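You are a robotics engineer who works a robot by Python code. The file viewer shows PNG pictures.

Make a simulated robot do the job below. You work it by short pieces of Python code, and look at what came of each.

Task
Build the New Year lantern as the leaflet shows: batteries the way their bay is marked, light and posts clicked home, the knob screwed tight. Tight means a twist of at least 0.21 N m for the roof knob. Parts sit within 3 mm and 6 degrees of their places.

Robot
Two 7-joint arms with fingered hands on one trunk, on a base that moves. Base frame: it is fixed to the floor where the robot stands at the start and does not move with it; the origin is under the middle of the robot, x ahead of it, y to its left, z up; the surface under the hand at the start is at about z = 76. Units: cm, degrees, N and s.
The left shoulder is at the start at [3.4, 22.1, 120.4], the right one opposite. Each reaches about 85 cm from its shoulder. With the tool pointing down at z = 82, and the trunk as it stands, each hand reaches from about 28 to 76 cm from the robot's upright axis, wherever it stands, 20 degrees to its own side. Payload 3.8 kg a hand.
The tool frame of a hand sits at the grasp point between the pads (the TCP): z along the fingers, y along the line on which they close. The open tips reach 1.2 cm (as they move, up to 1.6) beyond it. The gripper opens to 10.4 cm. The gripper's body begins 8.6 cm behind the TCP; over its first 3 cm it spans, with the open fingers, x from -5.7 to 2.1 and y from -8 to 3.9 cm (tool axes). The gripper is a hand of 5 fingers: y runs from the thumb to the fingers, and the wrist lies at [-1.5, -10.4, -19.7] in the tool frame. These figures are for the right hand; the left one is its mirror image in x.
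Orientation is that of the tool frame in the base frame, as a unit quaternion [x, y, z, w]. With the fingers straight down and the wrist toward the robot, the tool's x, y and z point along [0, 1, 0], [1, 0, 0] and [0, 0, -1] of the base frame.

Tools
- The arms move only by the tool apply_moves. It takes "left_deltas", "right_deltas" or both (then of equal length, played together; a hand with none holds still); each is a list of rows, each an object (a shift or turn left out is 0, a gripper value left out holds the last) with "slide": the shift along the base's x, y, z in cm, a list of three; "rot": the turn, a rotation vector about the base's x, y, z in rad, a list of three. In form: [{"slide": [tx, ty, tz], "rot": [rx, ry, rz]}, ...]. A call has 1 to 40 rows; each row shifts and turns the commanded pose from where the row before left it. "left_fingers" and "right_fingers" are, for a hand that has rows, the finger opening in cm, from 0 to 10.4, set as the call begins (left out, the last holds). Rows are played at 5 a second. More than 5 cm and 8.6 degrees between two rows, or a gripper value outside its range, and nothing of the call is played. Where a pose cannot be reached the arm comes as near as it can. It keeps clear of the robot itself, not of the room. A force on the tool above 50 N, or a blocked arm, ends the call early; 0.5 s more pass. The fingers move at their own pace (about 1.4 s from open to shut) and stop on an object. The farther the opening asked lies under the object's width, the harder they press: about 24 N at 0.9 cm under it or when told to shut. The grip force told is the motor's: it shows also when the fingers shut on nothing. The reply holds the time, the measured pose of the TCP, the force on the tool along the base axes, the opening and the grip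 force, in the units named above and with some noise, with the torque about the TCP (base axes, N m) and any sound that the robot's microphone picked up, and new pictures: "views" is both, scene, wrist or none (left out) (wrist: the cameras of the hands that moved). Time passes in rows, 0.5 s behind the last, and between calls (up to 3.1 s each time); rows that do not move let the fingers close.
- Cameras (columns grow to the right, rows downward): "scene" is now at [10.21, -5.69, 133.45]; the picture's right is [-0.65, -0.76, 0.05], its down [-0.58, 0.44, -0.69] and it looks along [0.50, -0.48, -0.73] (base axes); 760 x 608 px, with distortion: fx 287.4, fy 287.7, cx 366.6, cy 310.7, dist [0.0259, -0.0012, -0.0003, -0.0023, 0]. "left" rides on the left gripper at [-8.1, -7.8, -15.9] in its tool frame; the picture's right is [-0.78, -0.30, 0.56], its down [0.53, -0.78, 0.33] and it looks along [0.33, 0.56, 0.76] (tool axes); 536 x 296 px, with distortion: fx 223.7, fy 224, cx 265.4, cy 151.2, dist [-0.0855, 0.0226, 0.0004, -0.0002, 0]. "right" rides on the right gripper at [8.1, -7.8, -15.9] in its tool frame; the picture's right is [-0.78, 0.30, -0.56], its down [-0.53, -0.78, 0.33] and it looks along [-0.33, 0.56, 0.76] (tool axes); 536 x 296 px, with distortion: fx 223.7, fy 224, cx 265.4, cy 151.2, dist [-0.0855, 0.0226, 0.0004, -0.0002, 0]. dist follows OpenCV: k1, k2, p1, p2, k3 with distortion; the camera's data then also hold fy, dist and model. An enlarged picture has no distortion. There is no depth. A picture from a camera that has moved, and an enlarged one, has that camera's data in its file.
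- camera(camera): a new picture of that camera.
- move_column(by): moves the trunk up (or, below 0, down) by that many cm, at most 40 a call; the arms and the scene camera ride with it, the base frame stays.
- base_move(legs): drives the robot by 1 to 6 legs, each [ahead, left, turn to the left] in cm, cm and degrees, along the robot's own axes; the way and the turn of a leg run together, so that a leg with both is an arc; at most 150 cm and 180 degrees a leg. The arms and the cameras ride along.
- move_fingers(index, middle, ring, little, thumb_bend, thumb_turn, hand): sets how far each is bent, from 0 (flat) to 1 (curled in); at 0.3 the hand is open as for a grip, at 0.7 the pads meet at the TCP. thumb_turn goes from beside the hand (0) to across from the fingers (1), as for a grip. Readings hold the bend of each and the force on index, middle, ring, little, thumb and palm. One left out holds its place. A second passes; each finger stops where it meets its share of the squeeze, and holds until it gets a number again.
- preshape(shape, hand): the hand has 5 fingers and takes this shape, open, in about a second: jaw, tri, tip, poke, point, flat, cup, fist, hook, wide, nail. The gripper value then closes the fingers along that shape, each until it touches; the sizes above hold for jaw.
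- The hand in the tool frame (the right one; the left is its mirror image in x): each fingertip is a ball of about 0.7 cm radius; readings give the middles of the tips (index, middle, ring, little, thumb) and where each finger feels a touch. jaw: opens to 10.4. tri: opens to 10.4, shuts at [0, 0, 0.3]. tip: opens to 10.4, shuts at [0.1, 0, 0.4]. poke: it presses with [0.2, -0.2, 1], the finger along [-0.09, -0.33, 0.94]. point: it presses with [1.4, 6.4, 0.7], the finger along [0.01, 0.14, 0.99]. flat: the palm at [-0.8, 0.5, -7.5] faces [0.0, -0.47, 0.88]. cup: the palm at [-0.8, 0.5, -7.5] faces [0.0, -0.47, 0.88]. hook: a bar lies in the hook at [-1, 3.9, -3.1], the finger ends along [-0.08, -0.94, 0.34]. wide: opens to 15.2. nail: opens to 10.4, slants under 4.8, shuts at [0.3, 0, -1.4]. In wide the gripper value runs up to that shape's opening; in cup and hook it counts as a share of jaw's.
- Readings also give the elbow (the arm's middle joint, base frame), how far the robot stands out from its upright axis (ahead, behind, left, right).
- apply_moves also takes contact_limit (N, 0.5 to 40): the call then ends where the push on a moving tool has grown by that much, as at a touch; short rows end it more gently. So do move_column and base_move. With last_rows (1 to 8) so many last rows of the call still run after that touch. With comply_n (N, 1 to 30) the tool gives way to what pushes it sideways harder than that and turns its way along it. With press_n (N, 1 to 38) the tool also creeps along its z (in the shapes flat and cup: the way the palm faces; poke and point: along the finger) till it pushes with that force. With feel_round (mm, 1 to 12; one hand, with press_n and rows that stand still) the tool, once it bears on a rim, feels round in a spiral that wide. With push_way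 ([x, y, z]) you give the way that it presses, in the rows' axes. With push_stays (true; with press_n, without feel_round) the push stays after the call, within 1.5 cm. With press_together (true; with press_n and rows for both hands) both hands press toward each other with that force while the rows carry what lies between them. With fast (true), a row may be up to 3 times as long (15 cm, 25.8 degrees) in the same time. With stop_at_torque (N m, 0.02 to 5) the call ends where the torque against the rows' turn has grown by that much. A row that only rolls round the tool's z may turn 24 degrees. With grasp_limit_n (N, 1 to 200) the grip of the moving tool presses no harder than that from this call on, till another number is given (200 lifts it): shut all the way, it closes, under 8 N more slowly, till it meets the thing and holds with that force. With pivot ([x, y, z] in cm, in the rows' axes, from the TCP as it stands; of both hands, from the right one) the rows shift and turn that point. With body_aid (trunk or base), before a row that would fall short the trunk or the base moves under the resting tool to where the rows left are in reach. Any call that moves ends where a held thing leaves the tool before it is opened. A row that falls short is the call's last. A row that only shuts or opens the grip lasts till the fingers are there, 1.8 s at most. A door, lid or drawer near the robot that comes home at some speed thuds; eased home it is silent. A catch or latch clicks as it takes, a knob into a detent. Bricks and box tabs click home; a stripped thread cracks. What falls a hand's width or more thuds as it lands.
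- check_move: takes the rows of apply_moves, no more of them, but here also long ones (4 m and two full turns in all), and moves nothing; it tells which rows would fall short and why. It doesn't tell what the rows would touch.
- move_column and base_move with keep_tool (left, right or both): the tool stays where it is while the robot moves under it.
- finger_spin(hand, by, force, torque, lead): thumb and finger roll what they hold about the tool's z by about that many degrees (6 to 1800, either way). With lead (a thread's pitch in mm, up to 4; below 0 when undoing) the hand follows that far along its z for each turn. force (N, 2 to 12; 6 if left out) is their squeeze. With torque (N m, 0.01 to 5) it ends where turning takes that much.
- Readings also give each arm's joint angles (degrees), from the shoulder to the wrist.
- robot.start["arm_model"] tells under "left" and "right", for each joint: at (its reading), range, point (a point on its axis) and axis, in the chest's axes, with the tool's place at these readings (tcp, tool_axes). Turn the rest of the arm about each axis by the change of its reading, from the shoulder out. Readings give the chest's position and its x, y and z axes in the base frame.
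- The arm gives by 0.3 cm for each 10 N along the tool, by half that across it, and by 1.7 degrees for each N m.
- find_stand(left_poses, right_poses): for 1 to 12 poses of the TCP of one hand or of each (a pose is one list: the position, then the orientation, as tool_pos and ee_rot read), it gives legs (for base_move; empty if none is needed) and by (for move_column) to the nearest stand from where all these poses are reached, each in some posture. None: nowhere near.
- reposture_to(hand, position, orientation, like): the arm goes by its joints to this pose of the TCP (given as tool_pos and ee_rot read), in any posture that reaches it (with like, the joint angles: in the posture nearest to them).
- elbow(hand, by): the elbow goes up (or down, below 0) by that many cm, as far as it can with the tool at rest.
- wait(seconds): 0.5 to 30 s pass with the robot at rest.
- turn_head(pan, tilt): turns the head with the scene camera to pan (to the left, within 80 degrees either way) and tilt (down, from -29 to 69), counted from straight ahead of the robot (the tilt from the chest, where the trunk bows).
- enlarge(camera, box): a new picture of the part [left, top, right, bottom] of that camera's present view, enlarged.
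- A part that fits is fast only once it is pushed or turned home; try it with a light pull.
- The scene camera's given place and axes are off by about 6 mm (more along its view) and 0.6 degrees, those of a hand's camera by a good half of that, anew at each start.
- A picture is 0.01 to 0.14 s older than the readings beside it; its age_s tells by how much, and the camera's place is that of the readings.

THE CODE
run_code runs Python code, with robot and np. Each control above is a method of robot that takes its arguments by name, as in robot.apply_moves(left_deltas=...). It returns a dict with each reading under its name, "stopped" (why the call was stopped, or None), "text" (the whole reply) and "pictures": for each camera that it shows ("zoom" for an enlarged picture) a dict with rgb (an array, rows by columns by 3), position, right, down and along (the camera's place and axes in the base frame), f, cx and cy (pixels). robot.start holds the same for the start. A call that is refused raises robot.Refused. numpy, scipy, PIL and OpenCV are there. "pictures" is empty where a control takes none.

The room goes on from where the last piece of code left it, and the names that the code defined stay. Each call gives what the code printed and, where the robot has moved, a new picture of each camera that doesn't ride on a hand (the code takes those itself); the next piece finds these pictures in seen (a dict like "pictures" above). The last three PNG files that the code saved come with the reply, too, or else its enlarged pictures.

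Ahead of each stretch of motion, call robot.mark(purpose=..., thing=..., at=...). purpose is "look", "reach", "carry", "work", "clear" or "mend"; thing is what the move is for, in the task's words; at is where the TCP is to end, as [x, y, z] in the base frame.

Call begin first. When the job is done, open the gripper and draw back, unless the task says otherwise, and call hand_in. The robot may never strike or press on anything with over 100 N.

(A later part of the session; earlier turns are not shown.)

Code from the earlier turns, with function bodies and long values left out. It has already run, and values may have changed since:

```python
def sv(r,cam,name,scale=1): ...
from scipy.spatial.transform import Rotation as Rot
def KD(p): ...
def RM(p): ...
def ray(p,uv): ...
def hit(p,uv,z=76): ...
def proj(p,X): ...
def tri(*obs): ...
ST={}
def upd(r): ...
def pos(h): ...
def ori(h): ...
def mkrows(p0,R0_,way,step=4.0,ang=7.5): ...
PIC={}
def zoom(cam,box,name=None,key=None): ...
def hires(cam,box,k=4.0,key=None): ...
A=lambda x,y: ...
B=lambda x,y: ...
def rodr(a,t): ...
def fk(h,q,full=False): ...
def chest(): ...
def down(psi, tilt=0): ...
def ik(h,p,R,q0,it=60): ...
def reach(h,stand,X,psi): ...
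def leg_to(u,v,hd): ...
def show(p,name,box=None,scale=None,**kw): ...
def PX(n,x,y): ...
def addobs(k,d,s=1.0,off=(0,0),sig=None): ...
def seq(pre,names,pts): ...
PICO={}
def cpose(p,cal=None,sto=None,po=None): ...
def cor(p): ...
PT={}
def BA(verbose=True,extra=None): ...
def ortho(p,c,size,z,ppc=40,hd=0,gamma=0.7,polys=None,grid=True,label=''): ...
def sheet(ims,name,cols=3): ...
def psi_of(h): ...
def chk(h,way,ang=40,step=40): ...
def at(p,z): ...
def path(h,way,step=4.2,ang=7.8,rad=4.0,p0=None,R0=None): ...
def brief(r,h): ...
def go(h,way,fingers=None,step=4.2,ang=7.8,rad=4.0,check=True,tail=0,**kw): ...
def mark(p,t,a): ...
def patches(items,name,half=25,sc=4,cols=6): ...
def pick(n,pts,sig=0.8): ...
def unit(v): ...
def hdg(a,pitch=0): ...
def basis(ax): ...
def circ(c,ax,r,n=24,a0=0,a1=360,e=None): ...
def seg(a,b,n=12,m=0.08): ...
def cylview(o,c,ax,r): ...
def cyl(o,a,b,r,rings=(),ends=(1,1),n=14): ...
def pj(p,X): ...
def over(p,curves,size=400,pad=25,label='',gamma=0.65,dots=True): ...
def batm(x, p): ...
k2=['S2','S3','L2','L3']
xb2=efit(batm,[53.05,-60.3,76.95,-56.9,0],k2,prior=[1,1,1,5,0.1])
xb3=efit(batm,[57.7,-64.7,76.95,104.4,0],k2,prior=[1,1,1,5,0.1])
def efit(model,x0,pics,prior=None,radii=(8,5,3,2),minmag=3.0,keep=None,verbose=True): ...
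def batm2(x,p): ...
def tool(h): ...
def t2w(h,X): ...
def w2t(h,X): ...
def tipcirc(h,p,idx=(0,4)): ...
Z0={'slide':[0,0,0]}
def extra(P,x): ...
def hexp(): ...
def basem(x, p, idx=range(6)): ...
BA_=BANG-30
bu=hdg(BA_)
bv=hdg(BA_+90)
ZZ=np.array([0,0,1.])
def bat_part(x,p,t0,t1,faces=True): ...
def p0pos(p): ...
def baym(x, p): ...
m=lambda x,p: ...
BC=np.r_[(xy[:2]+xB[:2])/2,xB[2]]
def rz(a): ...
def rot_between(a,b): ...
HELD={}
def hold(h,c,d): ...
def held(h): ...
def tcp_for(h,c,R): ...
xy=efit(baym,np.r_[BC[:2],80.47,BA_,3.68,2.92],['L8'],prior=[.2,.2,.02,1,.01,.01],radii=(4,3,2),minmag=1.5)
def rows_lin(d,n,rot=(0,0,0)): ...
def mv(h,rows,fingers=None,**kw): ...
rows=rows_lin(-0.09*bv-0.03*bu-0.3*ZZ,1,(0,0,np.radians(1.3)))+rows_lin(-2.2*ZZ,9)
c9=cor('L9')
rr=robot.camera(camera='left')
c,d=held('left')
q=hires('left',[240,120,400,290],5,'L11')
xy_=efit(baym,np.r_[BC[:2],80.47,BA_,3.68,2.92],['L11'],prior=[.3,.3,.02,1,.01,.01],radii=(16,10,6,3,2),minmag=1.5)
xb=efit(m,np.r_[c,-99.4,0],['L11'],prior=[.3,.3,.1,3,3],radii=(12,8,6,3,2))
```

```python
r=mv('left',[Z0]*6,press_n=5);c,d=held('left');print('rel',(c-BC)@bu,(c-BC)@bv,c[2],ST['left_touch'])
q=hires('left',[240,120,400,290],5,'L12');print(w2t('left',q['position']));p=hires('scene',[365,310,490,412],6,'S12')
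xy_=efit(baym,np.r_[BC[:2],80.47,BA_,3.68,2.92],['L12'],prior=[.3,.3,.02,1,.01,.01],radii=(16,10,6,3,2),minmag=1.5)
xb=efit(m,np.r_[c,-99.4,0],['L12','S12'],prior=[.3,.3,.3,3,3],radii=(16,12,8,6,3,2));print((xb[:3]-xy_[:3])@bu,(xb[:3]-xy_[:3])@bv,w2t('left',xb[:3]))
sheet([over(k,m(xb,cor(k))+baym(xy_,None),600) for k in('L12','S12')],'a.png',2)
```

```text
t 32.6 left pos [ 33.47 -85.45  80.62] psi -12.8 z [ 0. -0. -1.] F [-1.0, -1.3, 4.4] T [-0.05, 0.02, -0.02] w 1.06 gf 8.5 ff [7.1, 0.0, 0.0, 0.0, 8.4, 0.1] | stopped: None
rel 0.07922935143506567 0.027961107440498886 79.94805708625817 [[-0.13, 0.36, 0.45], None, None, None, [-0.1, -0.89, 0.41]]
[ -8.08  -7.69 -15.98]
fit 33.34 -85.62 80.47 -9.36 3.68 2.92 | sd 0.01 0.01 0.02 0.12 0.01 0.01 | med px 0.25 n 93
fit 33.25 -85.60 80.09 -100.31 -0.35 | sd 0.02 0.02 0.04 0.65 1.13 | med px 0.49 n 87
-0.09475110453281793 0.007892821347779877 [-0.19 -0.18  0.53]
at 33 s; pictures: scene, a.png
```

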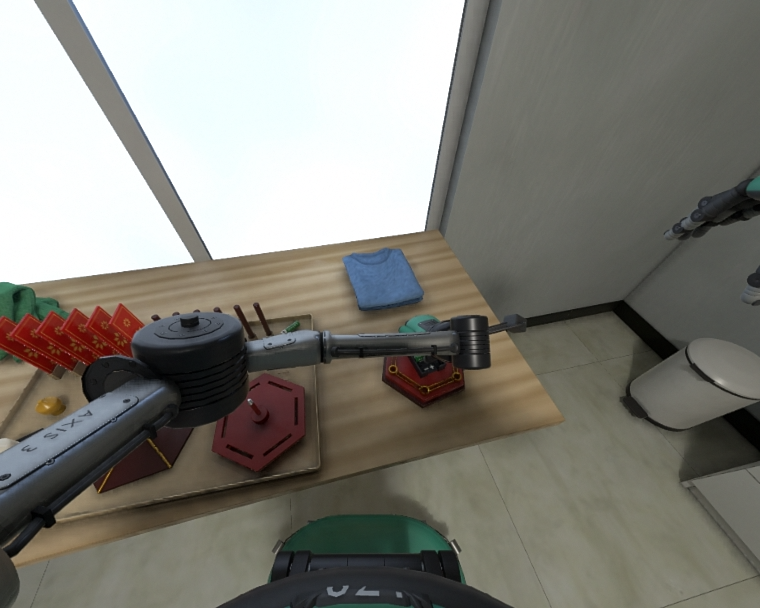

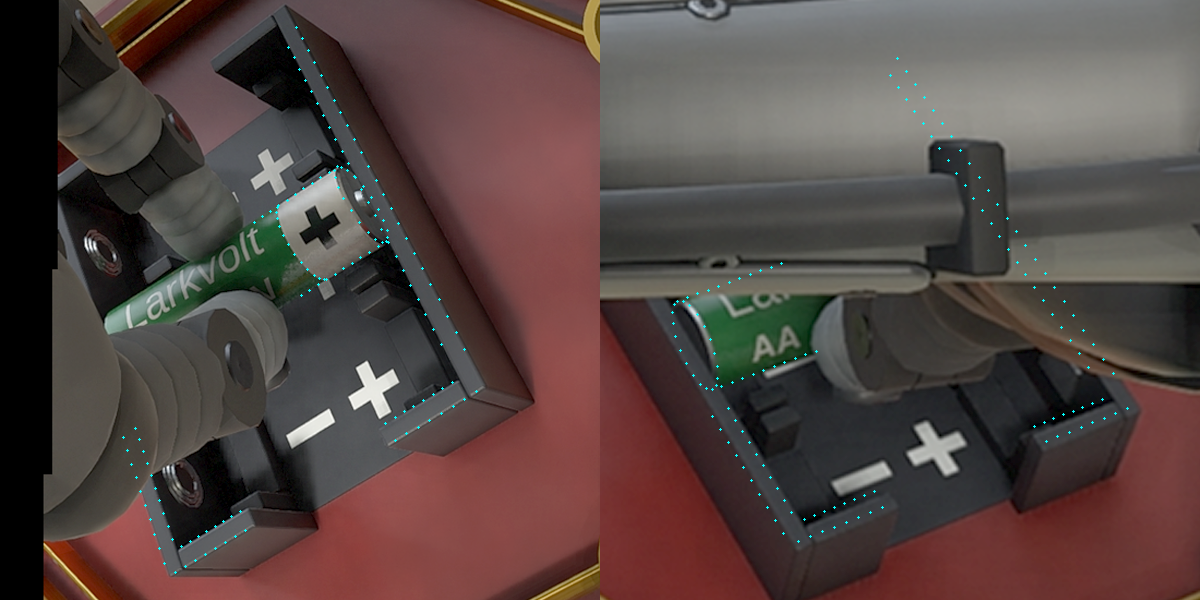

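```python
cc=BC-1.5*bu-1.2*bv
sheet([ortho(k,cc,(5,6),79.68,100,hd=BA_,gamma=0.5,label=k) for k in('L7','L8')]+[ortho(k,cc,(5,6),79.68,100,hd=BA_,gamma=0.5,label=k) for k in('S3',)],'a.png',3)
c=cor('L12');u=pj(c,BC)[0];show(c,'b.png',[u[0]-260,u[1]-220,u[0]+260,u[1]+260],gamma=0.5)
```

```text
b.png box [-60, 169, 459, 649] scale 2.083
at 33 s; pictures: a.png, b.png
```

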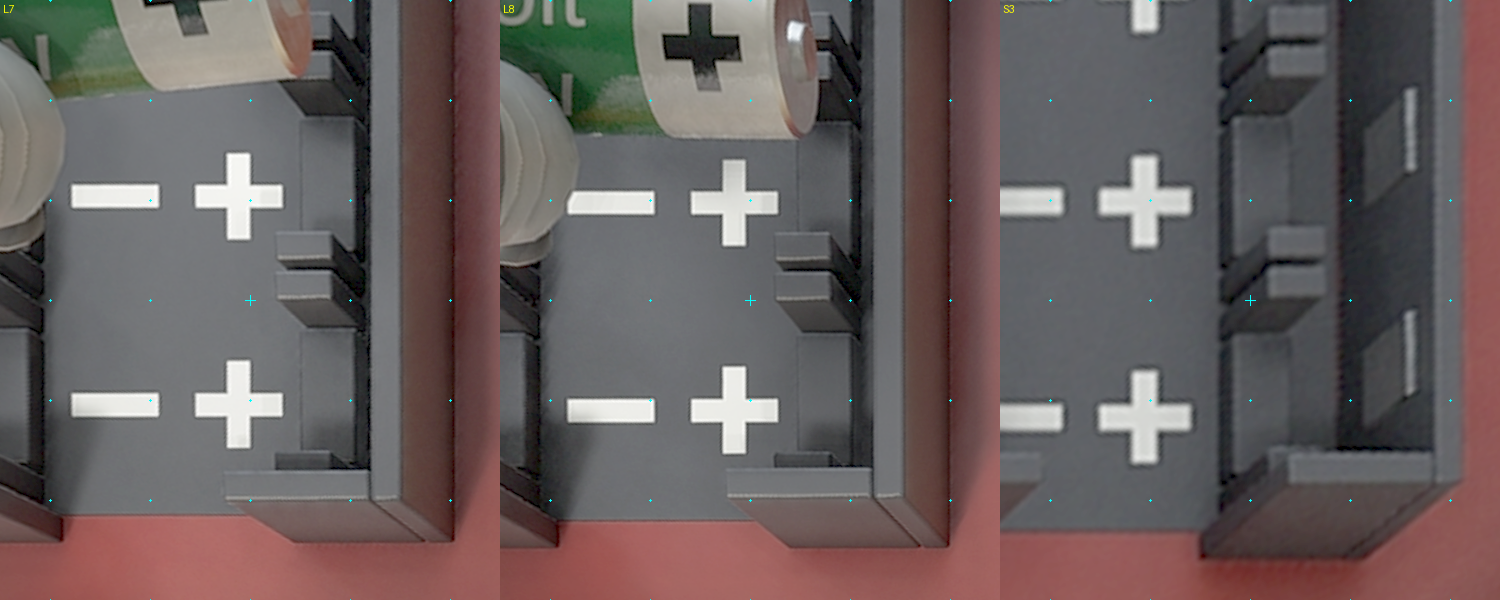

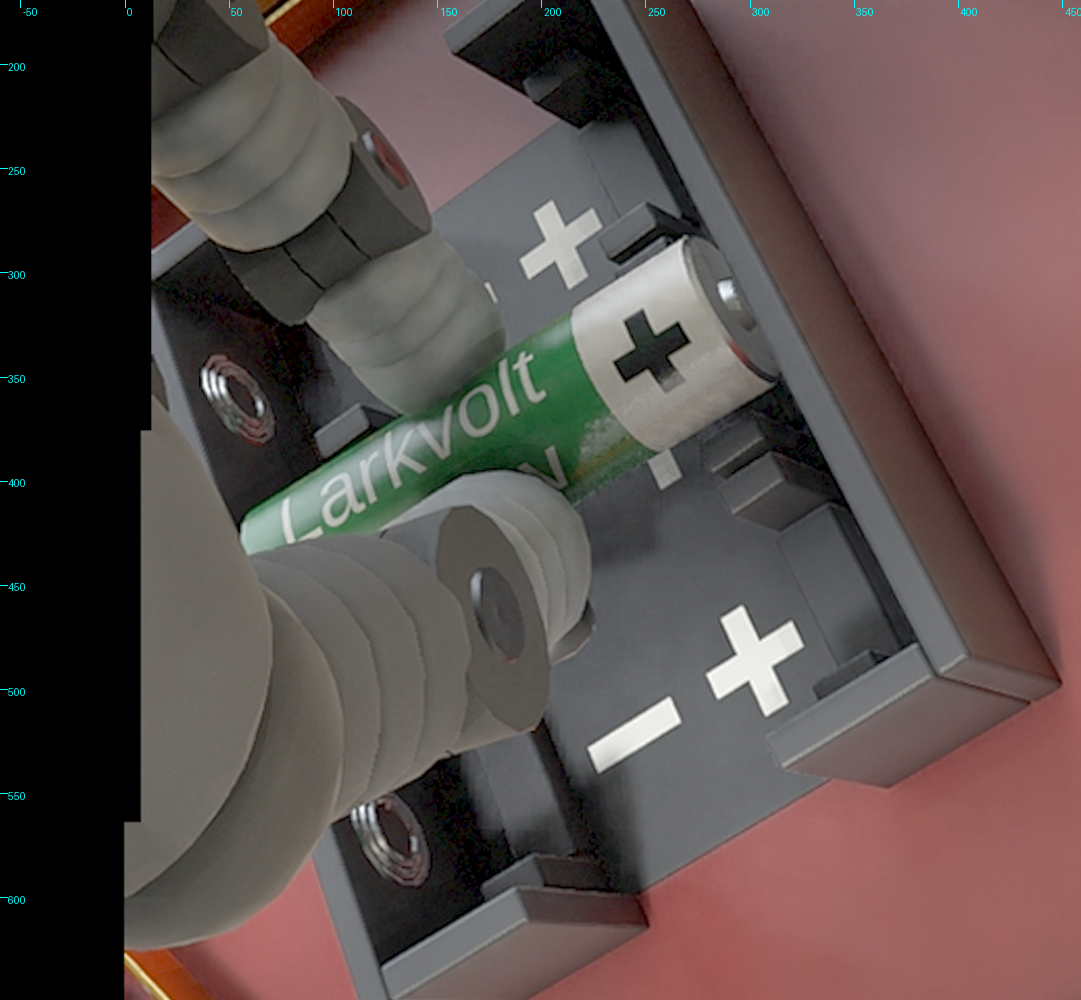

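```python
mark('clear','first battery',at(BC,82))
r=mv('left',[{'slide':[0,0,0.15]},Z0,Z0],fingers=2.4)
q=hires('left',[240,120,400,290],5,'L13');print(w2t('left',q['position']));p=hires('scene',[365,310,490,412],6,'S13')
xy_=efit(baym,np.r_[BC[:2],80.47,BA_,3.68,2.92],['L13'],prior=[.3,.3,.02,1,.01,.01],radii=(16,10,6,3,2),minmag=1.5)
xb=efit(m,np.r_[BC[:2],79.7,-99.4,0],['L13','S13'],prior=[.3,.3,.3,3,3],radii=(16,12,8,6,3,2));print((xb[:3]-xy_[:3])@bu,(xb[:3]-xy_[:3])@bv,w2t('left',xb[:3]))
sheet([over(k,m(xb,cor(k))+baym(xy_,None),600) for k in('L13','S13')],'a.png',2)
```

```text
t 33.7 left pos [ 33.48 -85.37  80.5 ] psi -12.8 z [ 0. -0. -1.] F [0.0, -0.1, 0.6] T [0.04, 0.0, -0.01] w 2.51 gf 0.1 ff [0.1, 0.0, 0.0, 0.0, 0.0, 0.1] | stopped: None
[ -8.16  -7.83 -15.99]
fit 33.18 -85.56 80.47 -9.43 3.68 2.93 | sd 0.01 0.01 0.02 0.12 0.01 0.01 | med px 0.32 n 93
fit 33.14 -85.55 80.10 -101.81 -0.31 | sd 0.02 0.02 0.04 0.66 1.17 | med px 0.47 n 86
-0.04186269208434459 -0.0019893966896142967 [-0.25 -0.3   0.4 ]
at 34 s; pictures: scene, a.png
```

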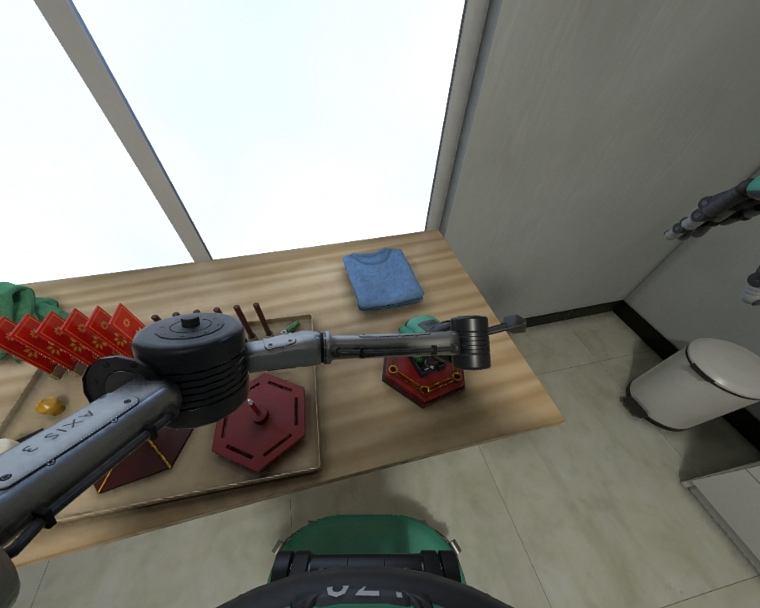

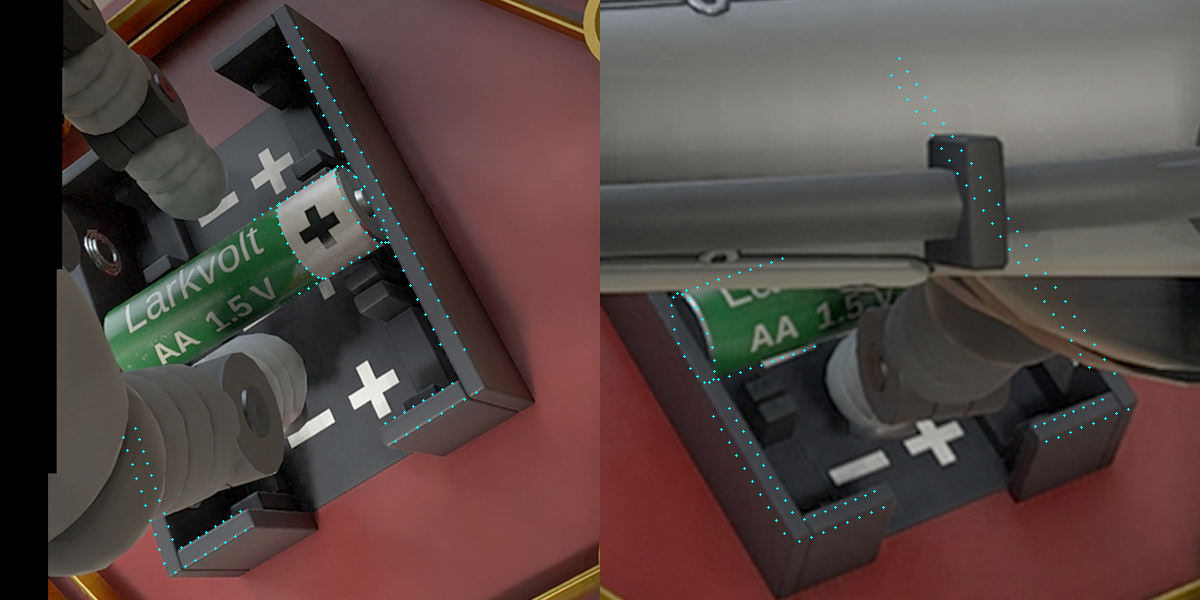

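```python
mark('work','first battery',at(BC,81.3))
r=mv('left',rows_lin([-0.17,-0.18,1.6],2))
r=mv('left',[Z0]*10,fingers=0,grasp_limit_n=18,press_n=12);print(ST['left_touch'],ST['left_fingertips'])
q=hires('left',[240,120,400,290],5,'L14');p=hires('scene',[365,310,490,412],6,'S14')
def reg_bay(k):
    PICO[k]=np.zeros(6);x=efit(baym,np.r_[BC[:2],80.47,BA_,3.68,2.92],[k],prior=[.3,.3,.02,.1,.01,.01],radii=(16,10,6,3,2) if PIC[k]['cam']!='scene' else (5,3,2),minmag=1.5,verbose=False)
    PICO[k]=np.r_[0,0,0,BC[:2]-x[:2],0];print(k,'offset',PICO[k][3:5])
reg_bay('L14');reg_bay('S14')
xb=efit(m,np.r_[BC[:2],79.8,-99.4,0],['L14','S14'],prior=[.3,.3,.3,3,3],radii=(16,12,8,6,3,2));print((xb[:3]-BC)@bu,(xb[:3]-BC)@bv)
sheet([over(k,m(xb,cor(k))+baym(np.r_[BC[:2],80.47,BA_,3.68,2.92],None),600) for k in('L14','S14')],'a.png',2)
```

```text
t 34.5 left pos [ 33.3  -85.42  82.06] psi -12.8 z [ 0. -0. -1.] F [-0.5, -0.1, -1.0] T [-0.02, -0.01, -0.01] w 2.57 gf 0.0 ff [0.1, 0.1, 0.0, 0.0, 0.0, 0.0] | stopped: None
t 38.0 left pos [ 33.26 -85.66  80.87] psi -12.8 z [ 0.  0. -1.] F [0.9, -1.1, 12.5] T [-0.04, 0.01, -0.01] w 0.0 gf 7.2 ff [13.2, 0.1, 0.0, 0.1, 0.1, 0.0] | stopped: None
   > heard: snap
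[[-0.07, -0.21, 0.55], None, None, None, None] [[-0.21, 0.14, 0.26], [0.97, -0.38, -5.28], [2.55, -0.59, -6.01], [3.63, -0.74, -6.64], [0.13, -0.94, 0.28]]
L14 offset [0.01 0.03]
S14 offset [-0.02 -0.02]
fit 33.13 -85.70 79.70 -101.59 2.76 | sd 0.03 0.02 0.05 0.57 1.00 | med px 0.41 n 88
-0.09568484403534507 -0.05245269091056366
at 38 s; pictures: scene, a.png
```

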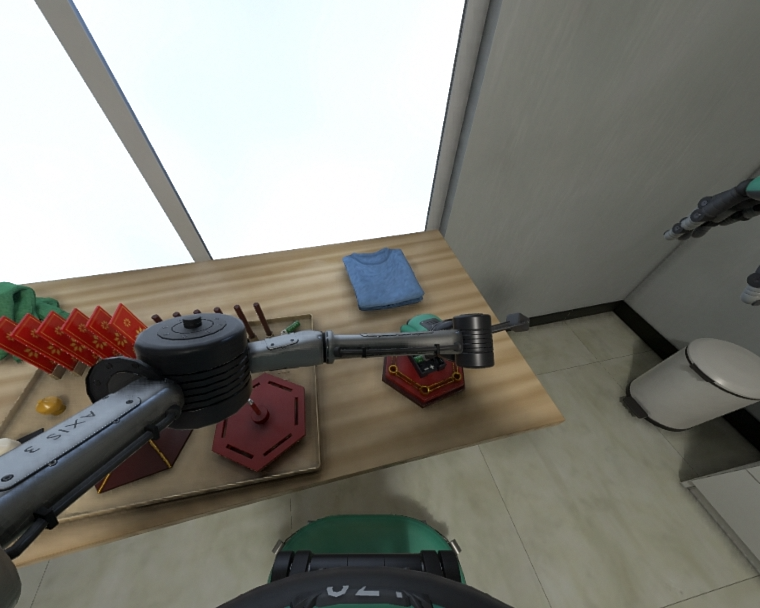

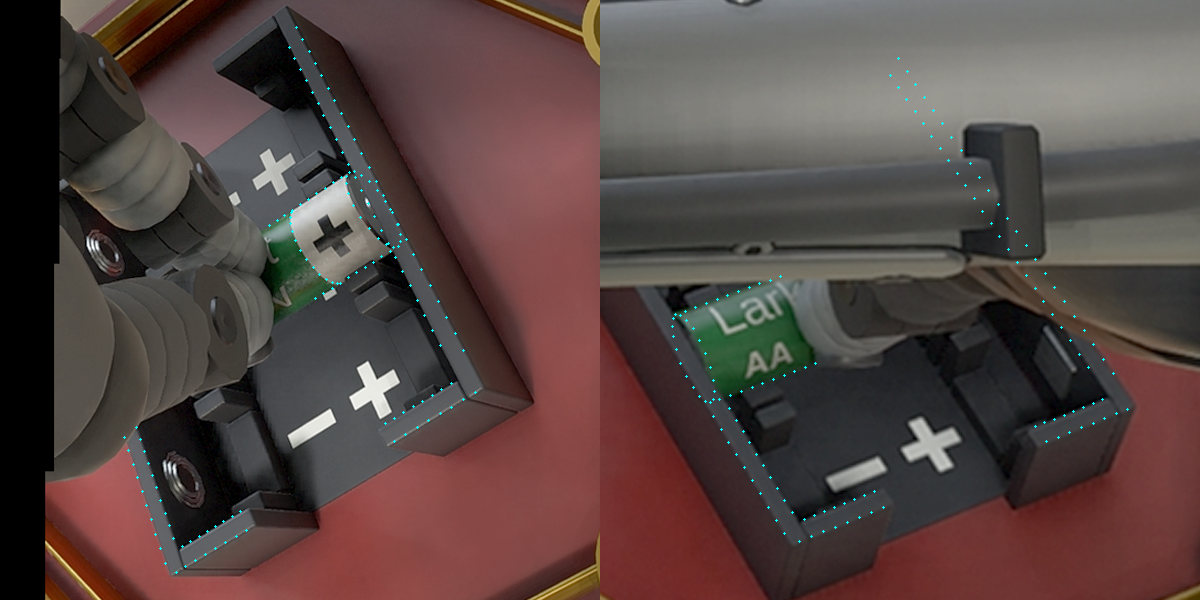

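```python
ZF=76.38;ZB=ZF+0.71
xb2=efit(batm,np.r_[xb2[:2],ZB,-56.7,0],k2,prior=[1,1,.02,5,0.05]);xb3=efit(batm,np.r_[xb3[:2],ZB,104.6,0],k2,prior=[1,1,.02,5,0.05])
for i in range(1,7):print(i,PT['post%d'%i])
def lean(psi,a=0,b=0): return down(psi)*Rot.from_euler('y',a,degrees=True)*Rot.from_euler('x',b,degrees=True)
Rg=lean(xb2[3]+90,-12);G2=xb2[:3]+[0,0,0.28]-Rg.apply([0,-0.15,0.39]);print(G2)
mark('reach','second battery',G2)
r=go('left',[(at(BC,88),None),([46,-68,90],lean(20,-9)),(at(G2,88)-[1.5,0,0],Rg),(at(G2,84),None)],fingers=2.8,rad=6,grasp_limit_n=10)
q=hires('left',[200,60,480,296],5,'L15');c=cor('L15');show(c,'a.png',lines=[pj(c,v) for v in tipcirc('left',c)+batm(xb2,c)+batm(xb3,c)])
p=hires('scene',[365,310,490,412],6,'S15');show(p,'b.png',scale=1.2)
```

```text
fit 53.04 -60.33 77.10 -57.24 0.00 | sd 0.01 0.01 0.02 0.28 0.05 | med px 0.59 n 256
fit 57.61 -64.67 77.11 104.49 -0.00 | sd 0.01 0.01 0.02 0.28 0.05 | med px 0.59 n 256
1 [ 65.08 -42.23  88.89]
2 [ 63.57 -45.73  88.9 ]
3 [ 62.12 -49.23  88.9 ]
4 [ 60.64 -52.75  88.9 ]
5 [ 59.18 -56.28  88.89]
6 [ 57.71 -59.78  88.9 ]
[ 53.12 -60.18  77.76]
t 41.0 left pos [ 52.97 -60.18  83.58] psi 32.9 z [ 0.1  -0.17 -0.98] F [0.2, -1.0, -0.6] T [0.0, 0.02, 0.02] w 2.67 gf 0.1 ff [0.0, 0.2, 0.0, 0.0, 0.0, 0.0] | stopped: None
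a.png box [0, 0, 1524, 1278] scale 0.782
b.png box [0, 0, 760, 613] scale 1.200
at 41 s; pictures: scene, a.png, b.png
```

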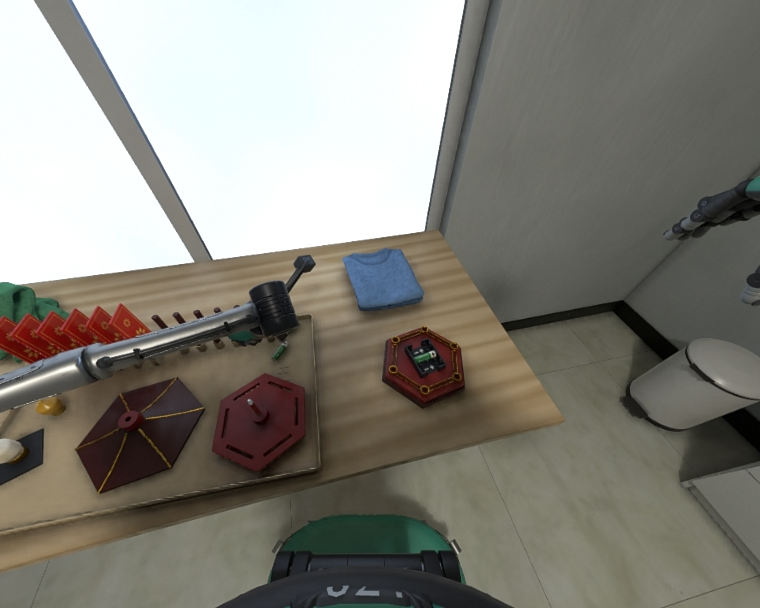

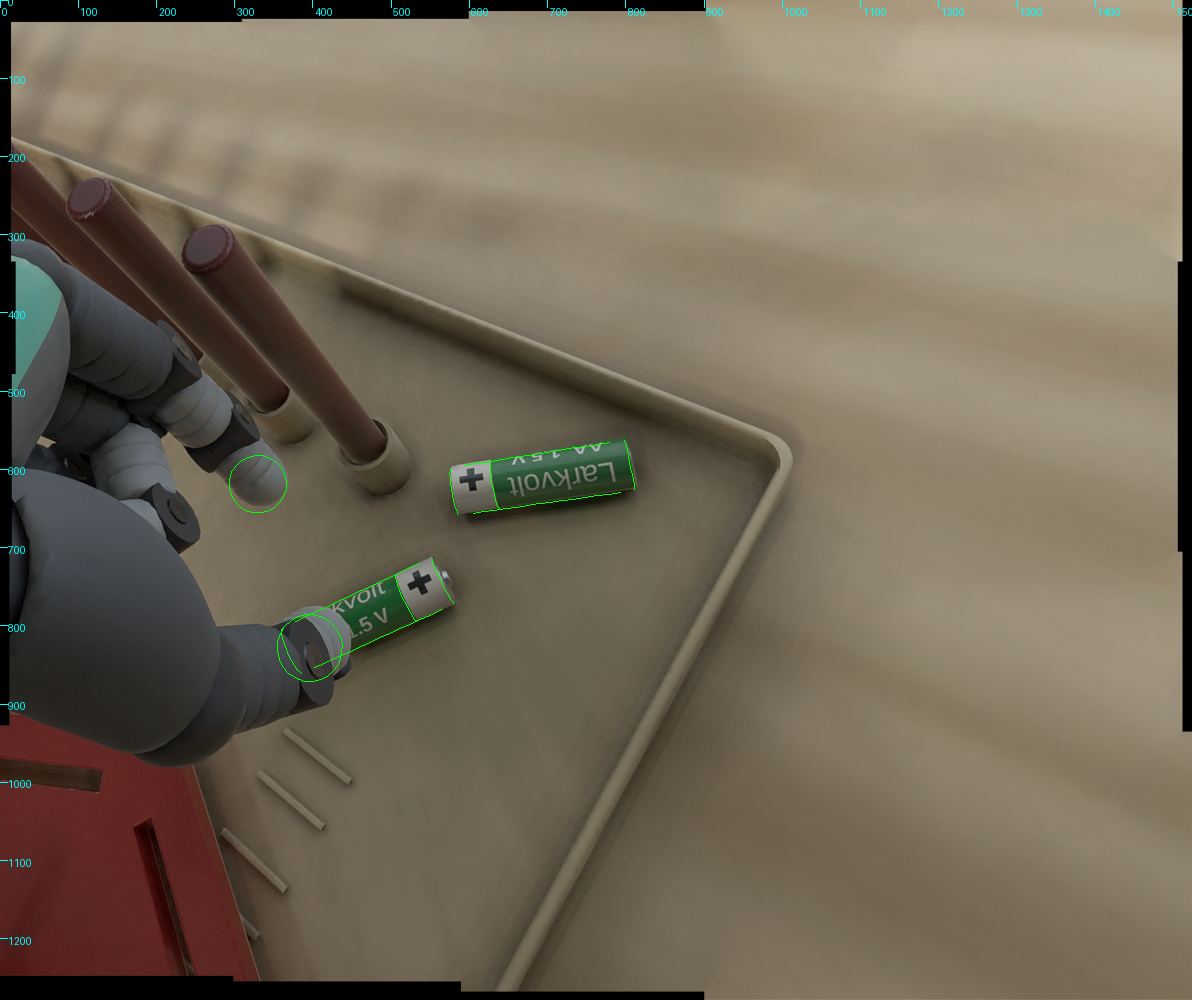

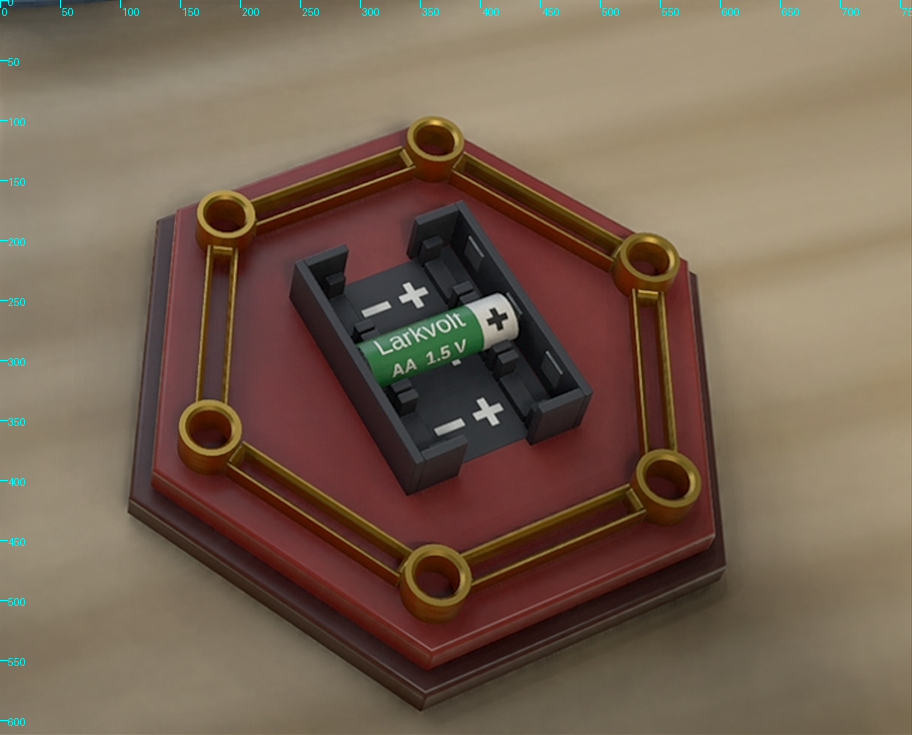

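```python
addobs('L15',{'post5':(89,198),'post6':(208,248)},1000/1278)
r=go('left',[(G2+[0,0,1.2],Rg)],step=2.5,contact_limit=5)
r=mv('left',rows_lin(G2-pos('left'),4),contact_limit=3);print(ST['left_touch'])
r=mv('left',[Z0]*3,fingers=0,grasp_limit_n=10);print(ST['left_touch'],ST['left_fingertips'])
```

```text
t 43.2 left pos [ 53.26 -59.89  78.92] psi 32.8 z [ 0.11 -0.17 -0.98] F [0.3, 0.1, 0.0] T [0.01, 0.03, -0.04] w 2.67 gf 0.1 ff [0.1, 0.0, 0.1, 0.0, 0.1, 0.0] | stopped: None
t 44.4 left pos [ 53.09 -60.32  77.83] psi 32.7 z [ 0.11 -0.17 -0.98] F [0.0, 0.4, -0.2] T [-0.03, 0.01, 0.02] w 2.67 gf 0.1 ff [0.1, 0.1, 0.1, 0.0, 0.0, 0.0] | stopped: None
[[-0.07, -0.21, 0.55], None, None, None, None]
t 46.3 left pos [ 53.11 -60.29  77.84] psi 32.8 z [ 0.11 -0.17 -0.98] F [0.2, -0.3, 1.9] T [0.0, -0.01, 0.01] w 0.84 gf 9.9 ff [8.3, 0.1, 0.0, 0.1, 7.9, 0.0] | stopped: None
[[-0.14, 0.69, 0.58], None, None, None, [-0.03, -0.57, 0.49]] [[-0.17, 1.21, 0.37], [0.8, -0.27, -5.62], [2.49, -0.57, -6.39], [3.58, -0.67, -6.93], [-0.03, -1.04, 0.3]]
at 46 s; pictures: scene
```

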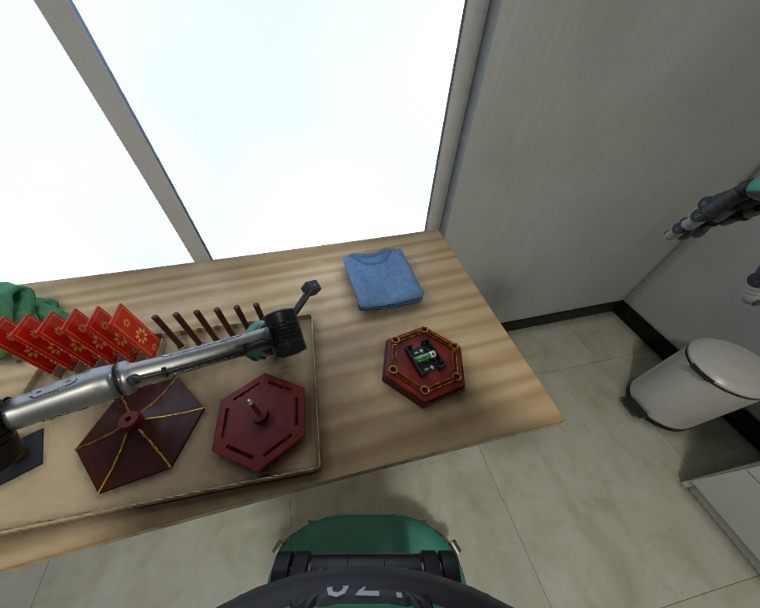

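```python
hold('left',t2w('left',[-0.1,0.06,0.7]),hdg(xb2[3],0))
slot=BC-2.2*bu+0.04*bv;Rt=lean(BA_-2,-12)
mark('carry','second battery',at(slot,81.3))
r=go('left',[(at(G2,83)-[1,0.5,0],None),([48,-64,85],None),(at(slot,86),Rt),(tcp_for('left',at(slot,82.3),Rt),None)],rad=4);print(ST['left_touch'])
q=hires('left',[240,100,400,290],5,'L16');p=hires('scene',[365,310,490,412],6,'S16')
reg_bay('L16');reg_bay('S16');c,d=held('left')
xb=efit(m,np.r_[c,-99.4,0],['L16','S16'],prior=[.3,.3,.3,6,6],radii=(20,14,8,6,3,2));print((xb[:3]-BC)@bu,(xb[:3]-BC)@bv,w2t('left',xb[:3]))
BAYM=baym(np.r_[BC[:2],80.47,BA_,3.68,2.92],None)
sheet([over(k,m(xb,cor(k))+BAYM,600) for k in('L16','S16')],'a.png',2)
```

```text
t 49.1 left pos [ 31.18 -85.14  82.81] psi -11.7 z [-0.04 -0.2  -0.98] F [-0.8, -0.8, 0.2] T [0.01, 0.01, 0.01] w 0.9 gf 10.1 ff [7.8, 0.0, 0.0, 0.0, 7.3, 0.0] | stopped: None
[[-0.05, 0.69, 0.48], None, None, None, [-0.03, -0.56, 0.49]]
L16 offset [ 0.   -0.08]
S16 offset [-0.   -0.01]
fit 31.16 -85.37 82.41 -103.83 5.59 | sd 0.06 0.02 0.12 0.83 1.50 | med px 0.73 n 73
-2.093473330528329 -0.04553358397391157 [-0.14  0.02  0.44]
at 49 s; pictures: scene, a.png
```

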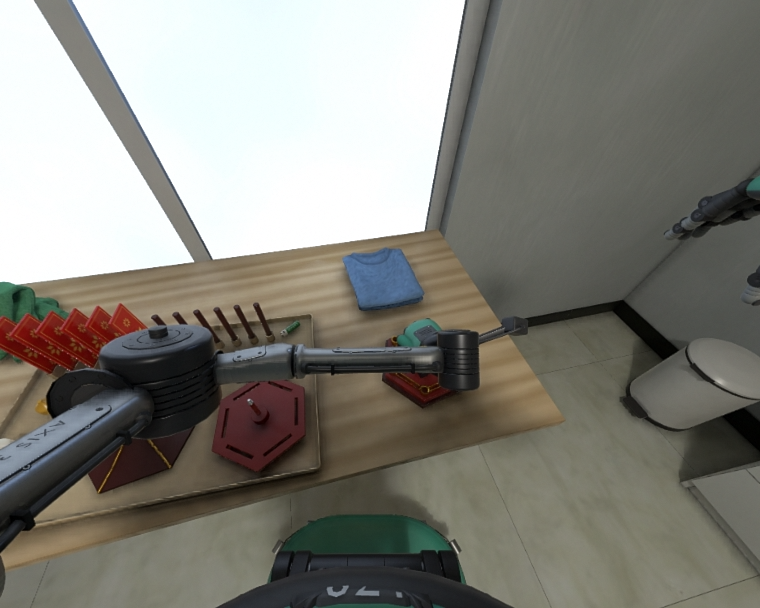

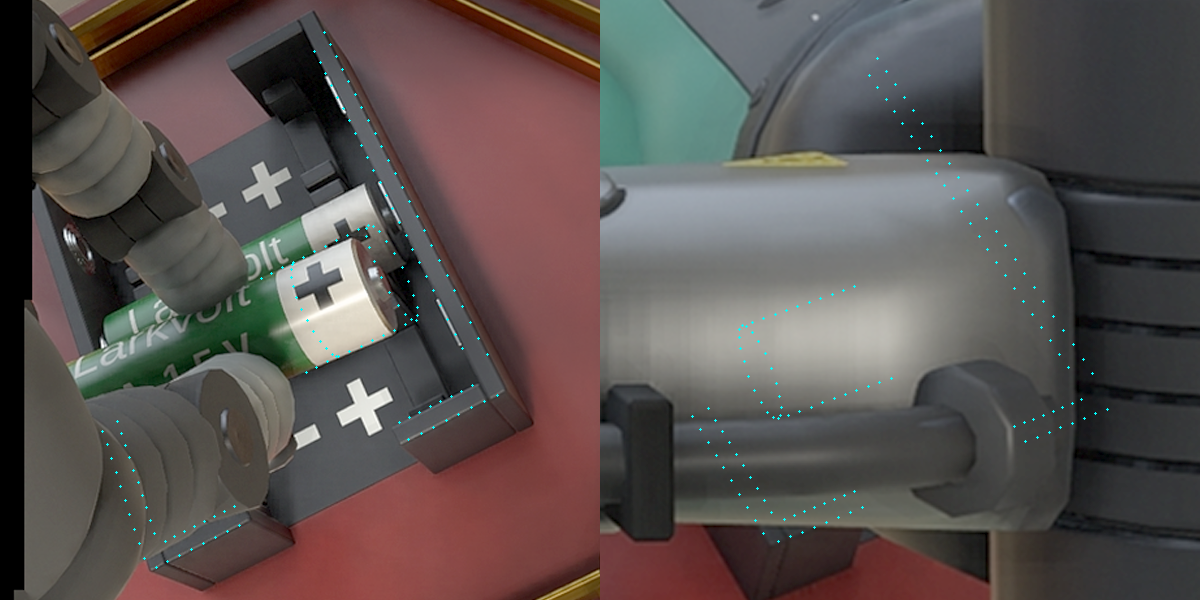

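```python
def batfit1(h,k,x0,pri=(.3,.06,.06,6,2),radii=(14,10,6,3,2),far=True):
    """x: along battery, across, height relative to the held guess; heading; pitch"""
    c,d=held(h);c=c+(PICO[k][3:] if k in PICO else 0);a=np.degrees(np.arctan2(d[1],d[0]));e=hdg(a);n=hdg(a+90)
    full=lambda x:np.r_[c+x[0]*e+x[1]*n+x[2]*ZZ,a+x[3],x[4]]
    def mod(x,p):
        y=full(x);out=bat_part(y,p,0.68,1) if not SWAP[0] else bat_part(y,p,0,0.32)
        if far:
            two=(bat_part(y,p,0.08,0.3) if not SWAP[0] else bat_part(y,p,0.7,0.92))[:2]
            yt=[w2t(h,v.mean(0))[1] for v in two];out.append(two[int(np.argmax(yt))])
        return out
    x=efit(mod,x0,[k],prior=pri,radii=radii);y=full(x)
    print('battery',y,'rel bay u %.2f v %.2f yaw %.1f'%((y[:3]-BC)@bu,(y[:3]-BC)@bv,(y[3]-BA_+90+180)%360-180))
    return y,mod(x,cor(k))
SWAP=[False]
y,cv=batfit1('left','L16',[-0.25,0,0,0,0])
over('L16',cv+BAYM,900).save('a.png')
```

```text
fit -0.46 -0.01 -0.00 0.94 1.46 | sd 0.02 0.03 0.05 0.56 1.00 | med px 0.84 n 62
battery [  31.28  -85.02   82.14 -100.75    1.46] rel bay u -2.03 v 0.32 yaw -1.4
at 49 s; pictures: a.png
```

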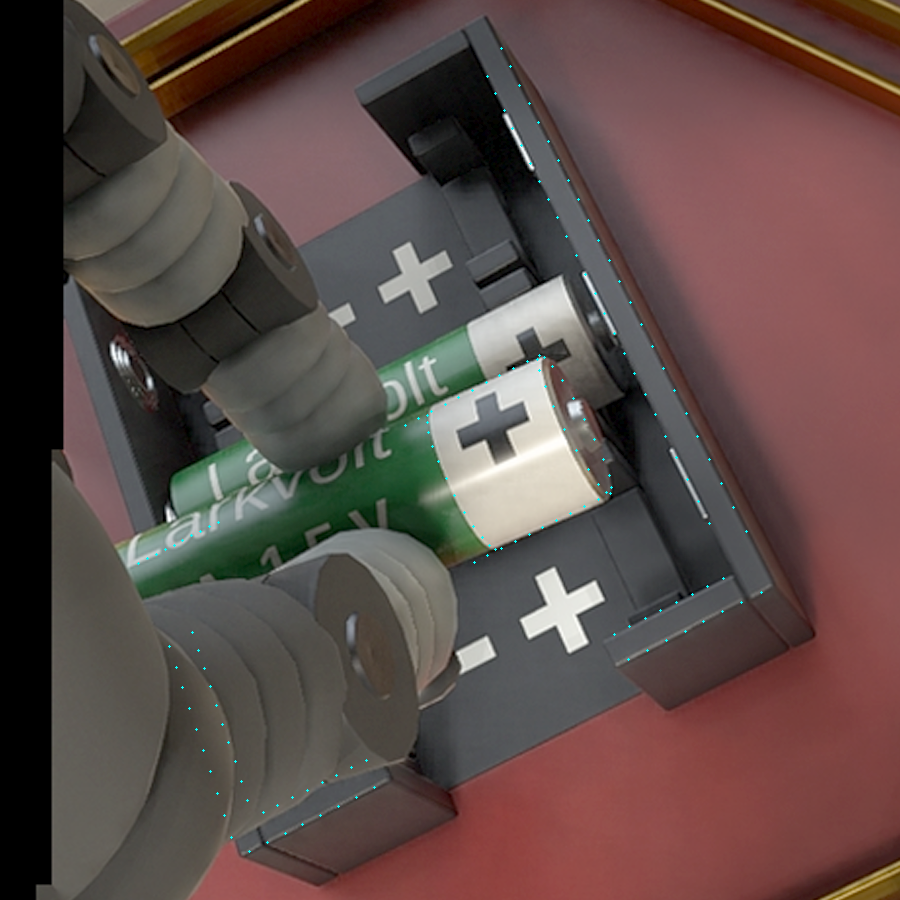

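```python
y,cv=batfit1('left','L16',[-0.55,0.04,0,1,0],radii=(5,3,2))
over('L16',cv,900).save('a.png')
```

```text
fit -0.50 0.07 0.01 -0.80 -0.43 | sd 0.02 0.03 0.05 0.73 1.39 | med px 0.79 n 61
battery [  31.37  -85.     82.16 -102.49   -0.43] rel bay u -1.95 v 0.35 yaw -3.1
at 49 s; pictures: a.png
```

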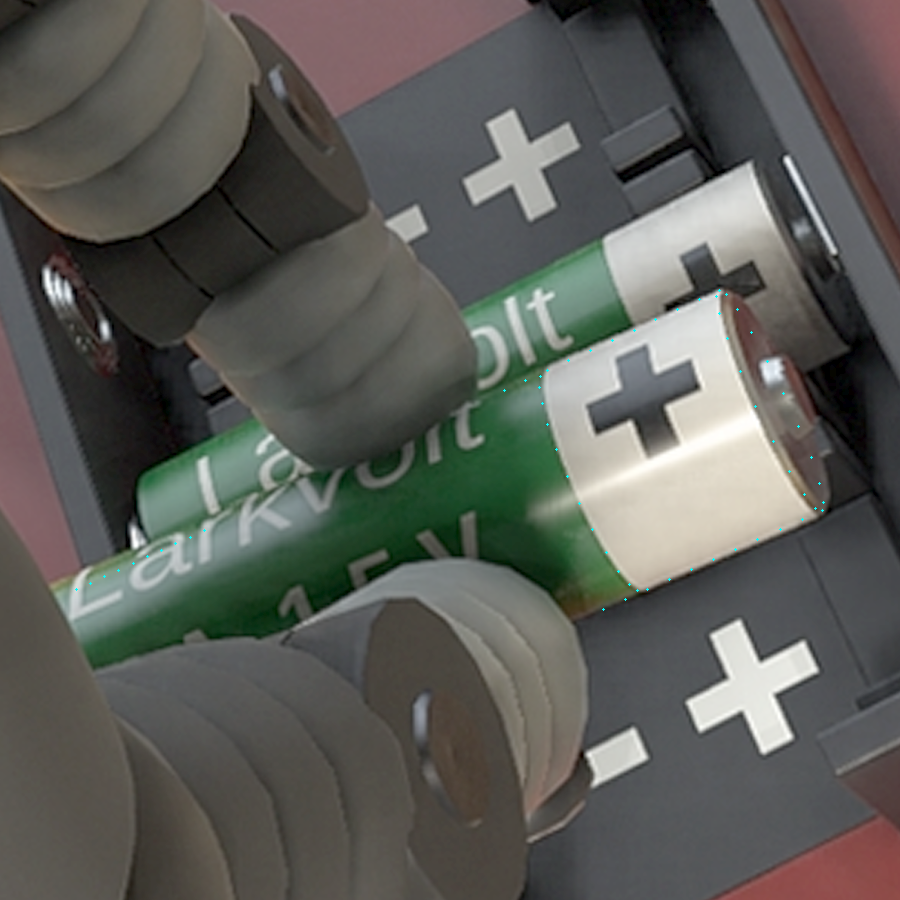

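```python
hold('left',y[:3]-PICO['L16'][3:]-0.03*bu,hdg(-101.7,0))
r=mv('left',rows_lin(-0.22*bu-0.3*bv-0.8*ZZ,3,(0,0,np.radians(2.3)))+[Z0])
q=hires('left',[240,100,400,290],5,'L17');reg_bay('L17')
y,cv=batfit1('left','L17',[0,0,0,0,0],radii=(8,5,3,2))
over('L17',cv+BAYM,900).save('a.png')
```

```text
t 50.2 left pos [ 30.89 -85.33  82.03] psi -9.1 z [-0.03 -0.21 -0.98] F [0.5, 0.0, 0.0] T [0.0, -0.02, 0.01] w 0.89 gf 9.9 ff [7.9, 0.1, 0.0, 0.0, 7.6, 0.0] | stopped: None
L17 offset [0.03 0.02]
fit 0.08 -0.03 -0.00 1.00 1.67 | sd 0.02 0.03 0.05 0.58 1.07 | med px 0.49 n 56
battery [ 31.02 -85.15  81.37 -98.16   1.67] rel bay u -2.26 v 0.15 yaw 1.2
at 50 s; pictures: scene, a.png
```

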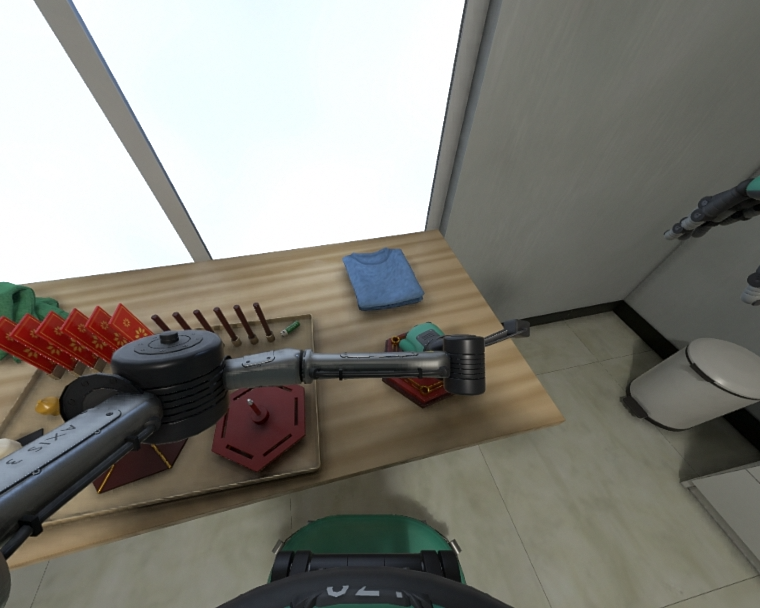

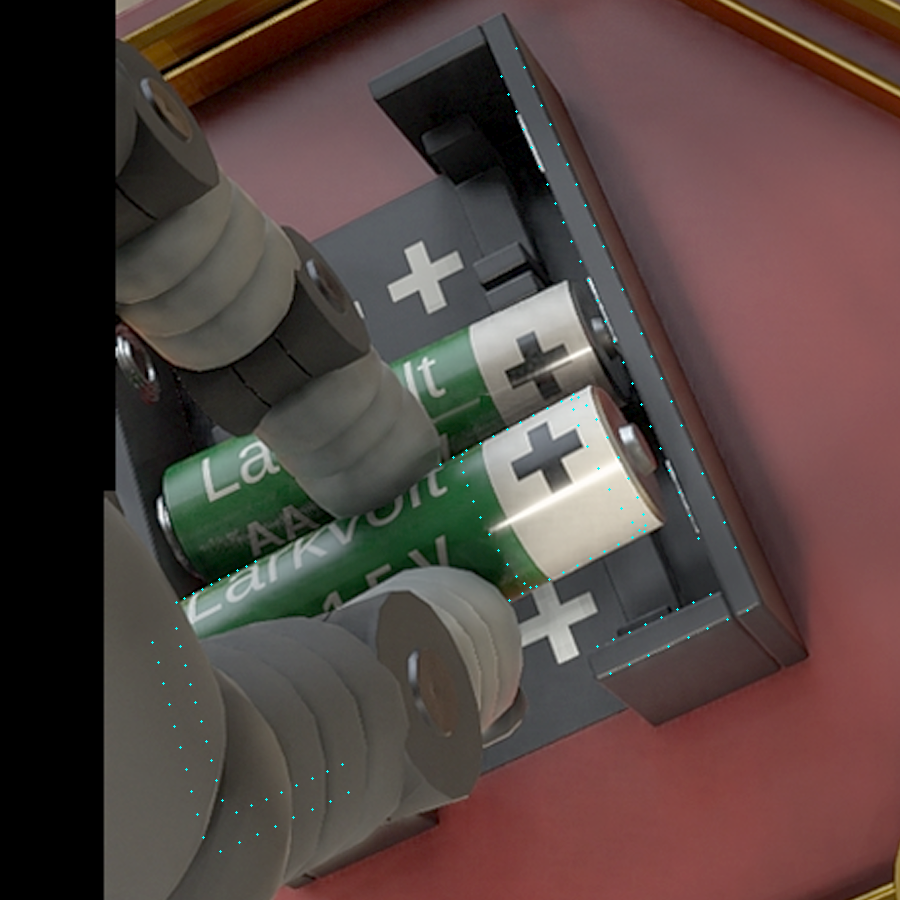

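```python
def mount_from(p,h):
    t,q=p['tool'][h];Rt=Rot.from_quat(q);return Rt.inv().apply(np.array(p['position'])-t),Rt.inv()*Rot.from_matrix(RM(p))
for k in('L2','L3','L4','L5','L7','L8','L15','L16','L17'):
    t,R=mount_from(PIC[k],'left');print(k,t,R.as_rotvec(degrees=True))
Rm=Rot.concatenate([mount_from(PIC[k],'left')[1] for k in('L2','L3','L4','L5','L7','L8')]).mean()
tm=np.array([-8.1,-7.83,-15.9]);Mx=np.diag([-1,1,1.])
MOUNT={'left':(tm,Rm),'right':(Mx@tm,Rot.from_matrix(Mx@Rm.as_matrix()@Mx))}
print(MOUNT['right'][1].as_matrix().T,mount_from(PIC['R0'],'right')[0])
def ptool(k,regd=True):
    p=PIC[k];t,R=MOUNT[p['cam']];Rt=Rot.from_matrix(RM(p))*R.inv();c=np.array(p['position'])-Rt.apply(t)
    if regd and k in PICO:
        D=Rot.from_rotvec(np.radians(PICO[k][:3]));c=np.array(p['position'])+PICO[k][3:]-(D*Rt).apply(t);Rt=D*Rt
    return c,Rt
def sync(k):
    h=PIC[k]['cam'];c,R=ptool(k);ST[h+'_tool_pos']=list(c);ST[h+'_ee_rot']=list(R.as_quat())
def batfit1(h,k,x0,pri=(.3,.06,.06,6,2),radii=(14,10,6,3,2),far=True):
    sync(k);c,d=held(h);a=np.degrees(np.arctan2(d[1],d[0]));e=hdg(a);n=hdg(a+90)
    full=lambda x:np.r_[c+x[0]*e+x[1]*n+x[2]*ZZ,a+x[3],x[4]]
    def mod(x,p):
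        y=full(x);out=bat_part(y,p,0.68,1) if not SWAP[0] else bat_part(y,p,0,0.32)
        if far:
            two=(bat_part(y,p,0.08,0.3) if not SWAP[0] else bat_part(y,p,0.7,0.92))[:2]
            yt=[w2t(h,v.mean(0))[1] for v in two];out.append(two[int(np.argmax(yt))])
        return out
    x=efit(mod,x0,[k],prior=pri,radii=radii);y=full(x)
    print('battery',y,'rel bay u %.2f v %.2f yaw %.1f'%((y[:3]-BC)@bu,(y[:3]-BC)@bv,(y[3]-BA_+90+180)%360-180))
    return y,mod(x,cor(k))
sync('L16');hold('left',[31.34,-85.0,82.16],hdg(-101.7,0));print(HELD)
y,cv=batfit1('left','L17',[0,0,0,0,0],radii=(6,4,3,2))
over('L17',cv+BAYM,900).save('a.png')
```

```text
L2 [ -7.96  -7.76 -15.92] [ -38.37  -38.39 -143.71]
L3 [ -8.19  -7.78 -15.86] [ -38.77  -38.56 -143.54]
L4 [ -8.17  -7.99 -15.79] [ -38.6   -38.51 -143.61]
L5 [ -8.04  -7.83 -15.91] [ -38.84  -38.32 -143.57]
L7 [ -8.04  -7.75 -15.84] [ -38.75  -38.6  -143.53]
L8 [ -8.11  -7.76 -15.92] [ -38.6   -38.42 -143.69]
L15 [ -8.19  -7.74 -15.87] [ -38.42  -38.36 -143.59]
L16 [ -7.96  -7.74 -15.92] [ -38.62  -38.58 -143.69]
L17 [ -8.15  -7.78 -15.95] [ -38.49  -38.34 -143.66]
[[-0.78  0.3  -0.56]
 [-0.53 -0.78  0.33]
 [-0.33  0.56  0.76]] [  8.24  -7.86 -15.96]
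{'left': (array([0.25, 0.  , 0.6 ]), array([-0.98, -0.  ,  0.21]))}
fit 0.07 0.03 0.01 1.92 -0.03 | sd 0.02 0.03 0.05 0.59 1.12 | med px 0.57 n 62
battery [ 30.97 -85.34  81.43 -97.35  -0.03] rel bay u -2.29 v -0.04 yaw 2.0
at 50 s; pictures: a.png
```

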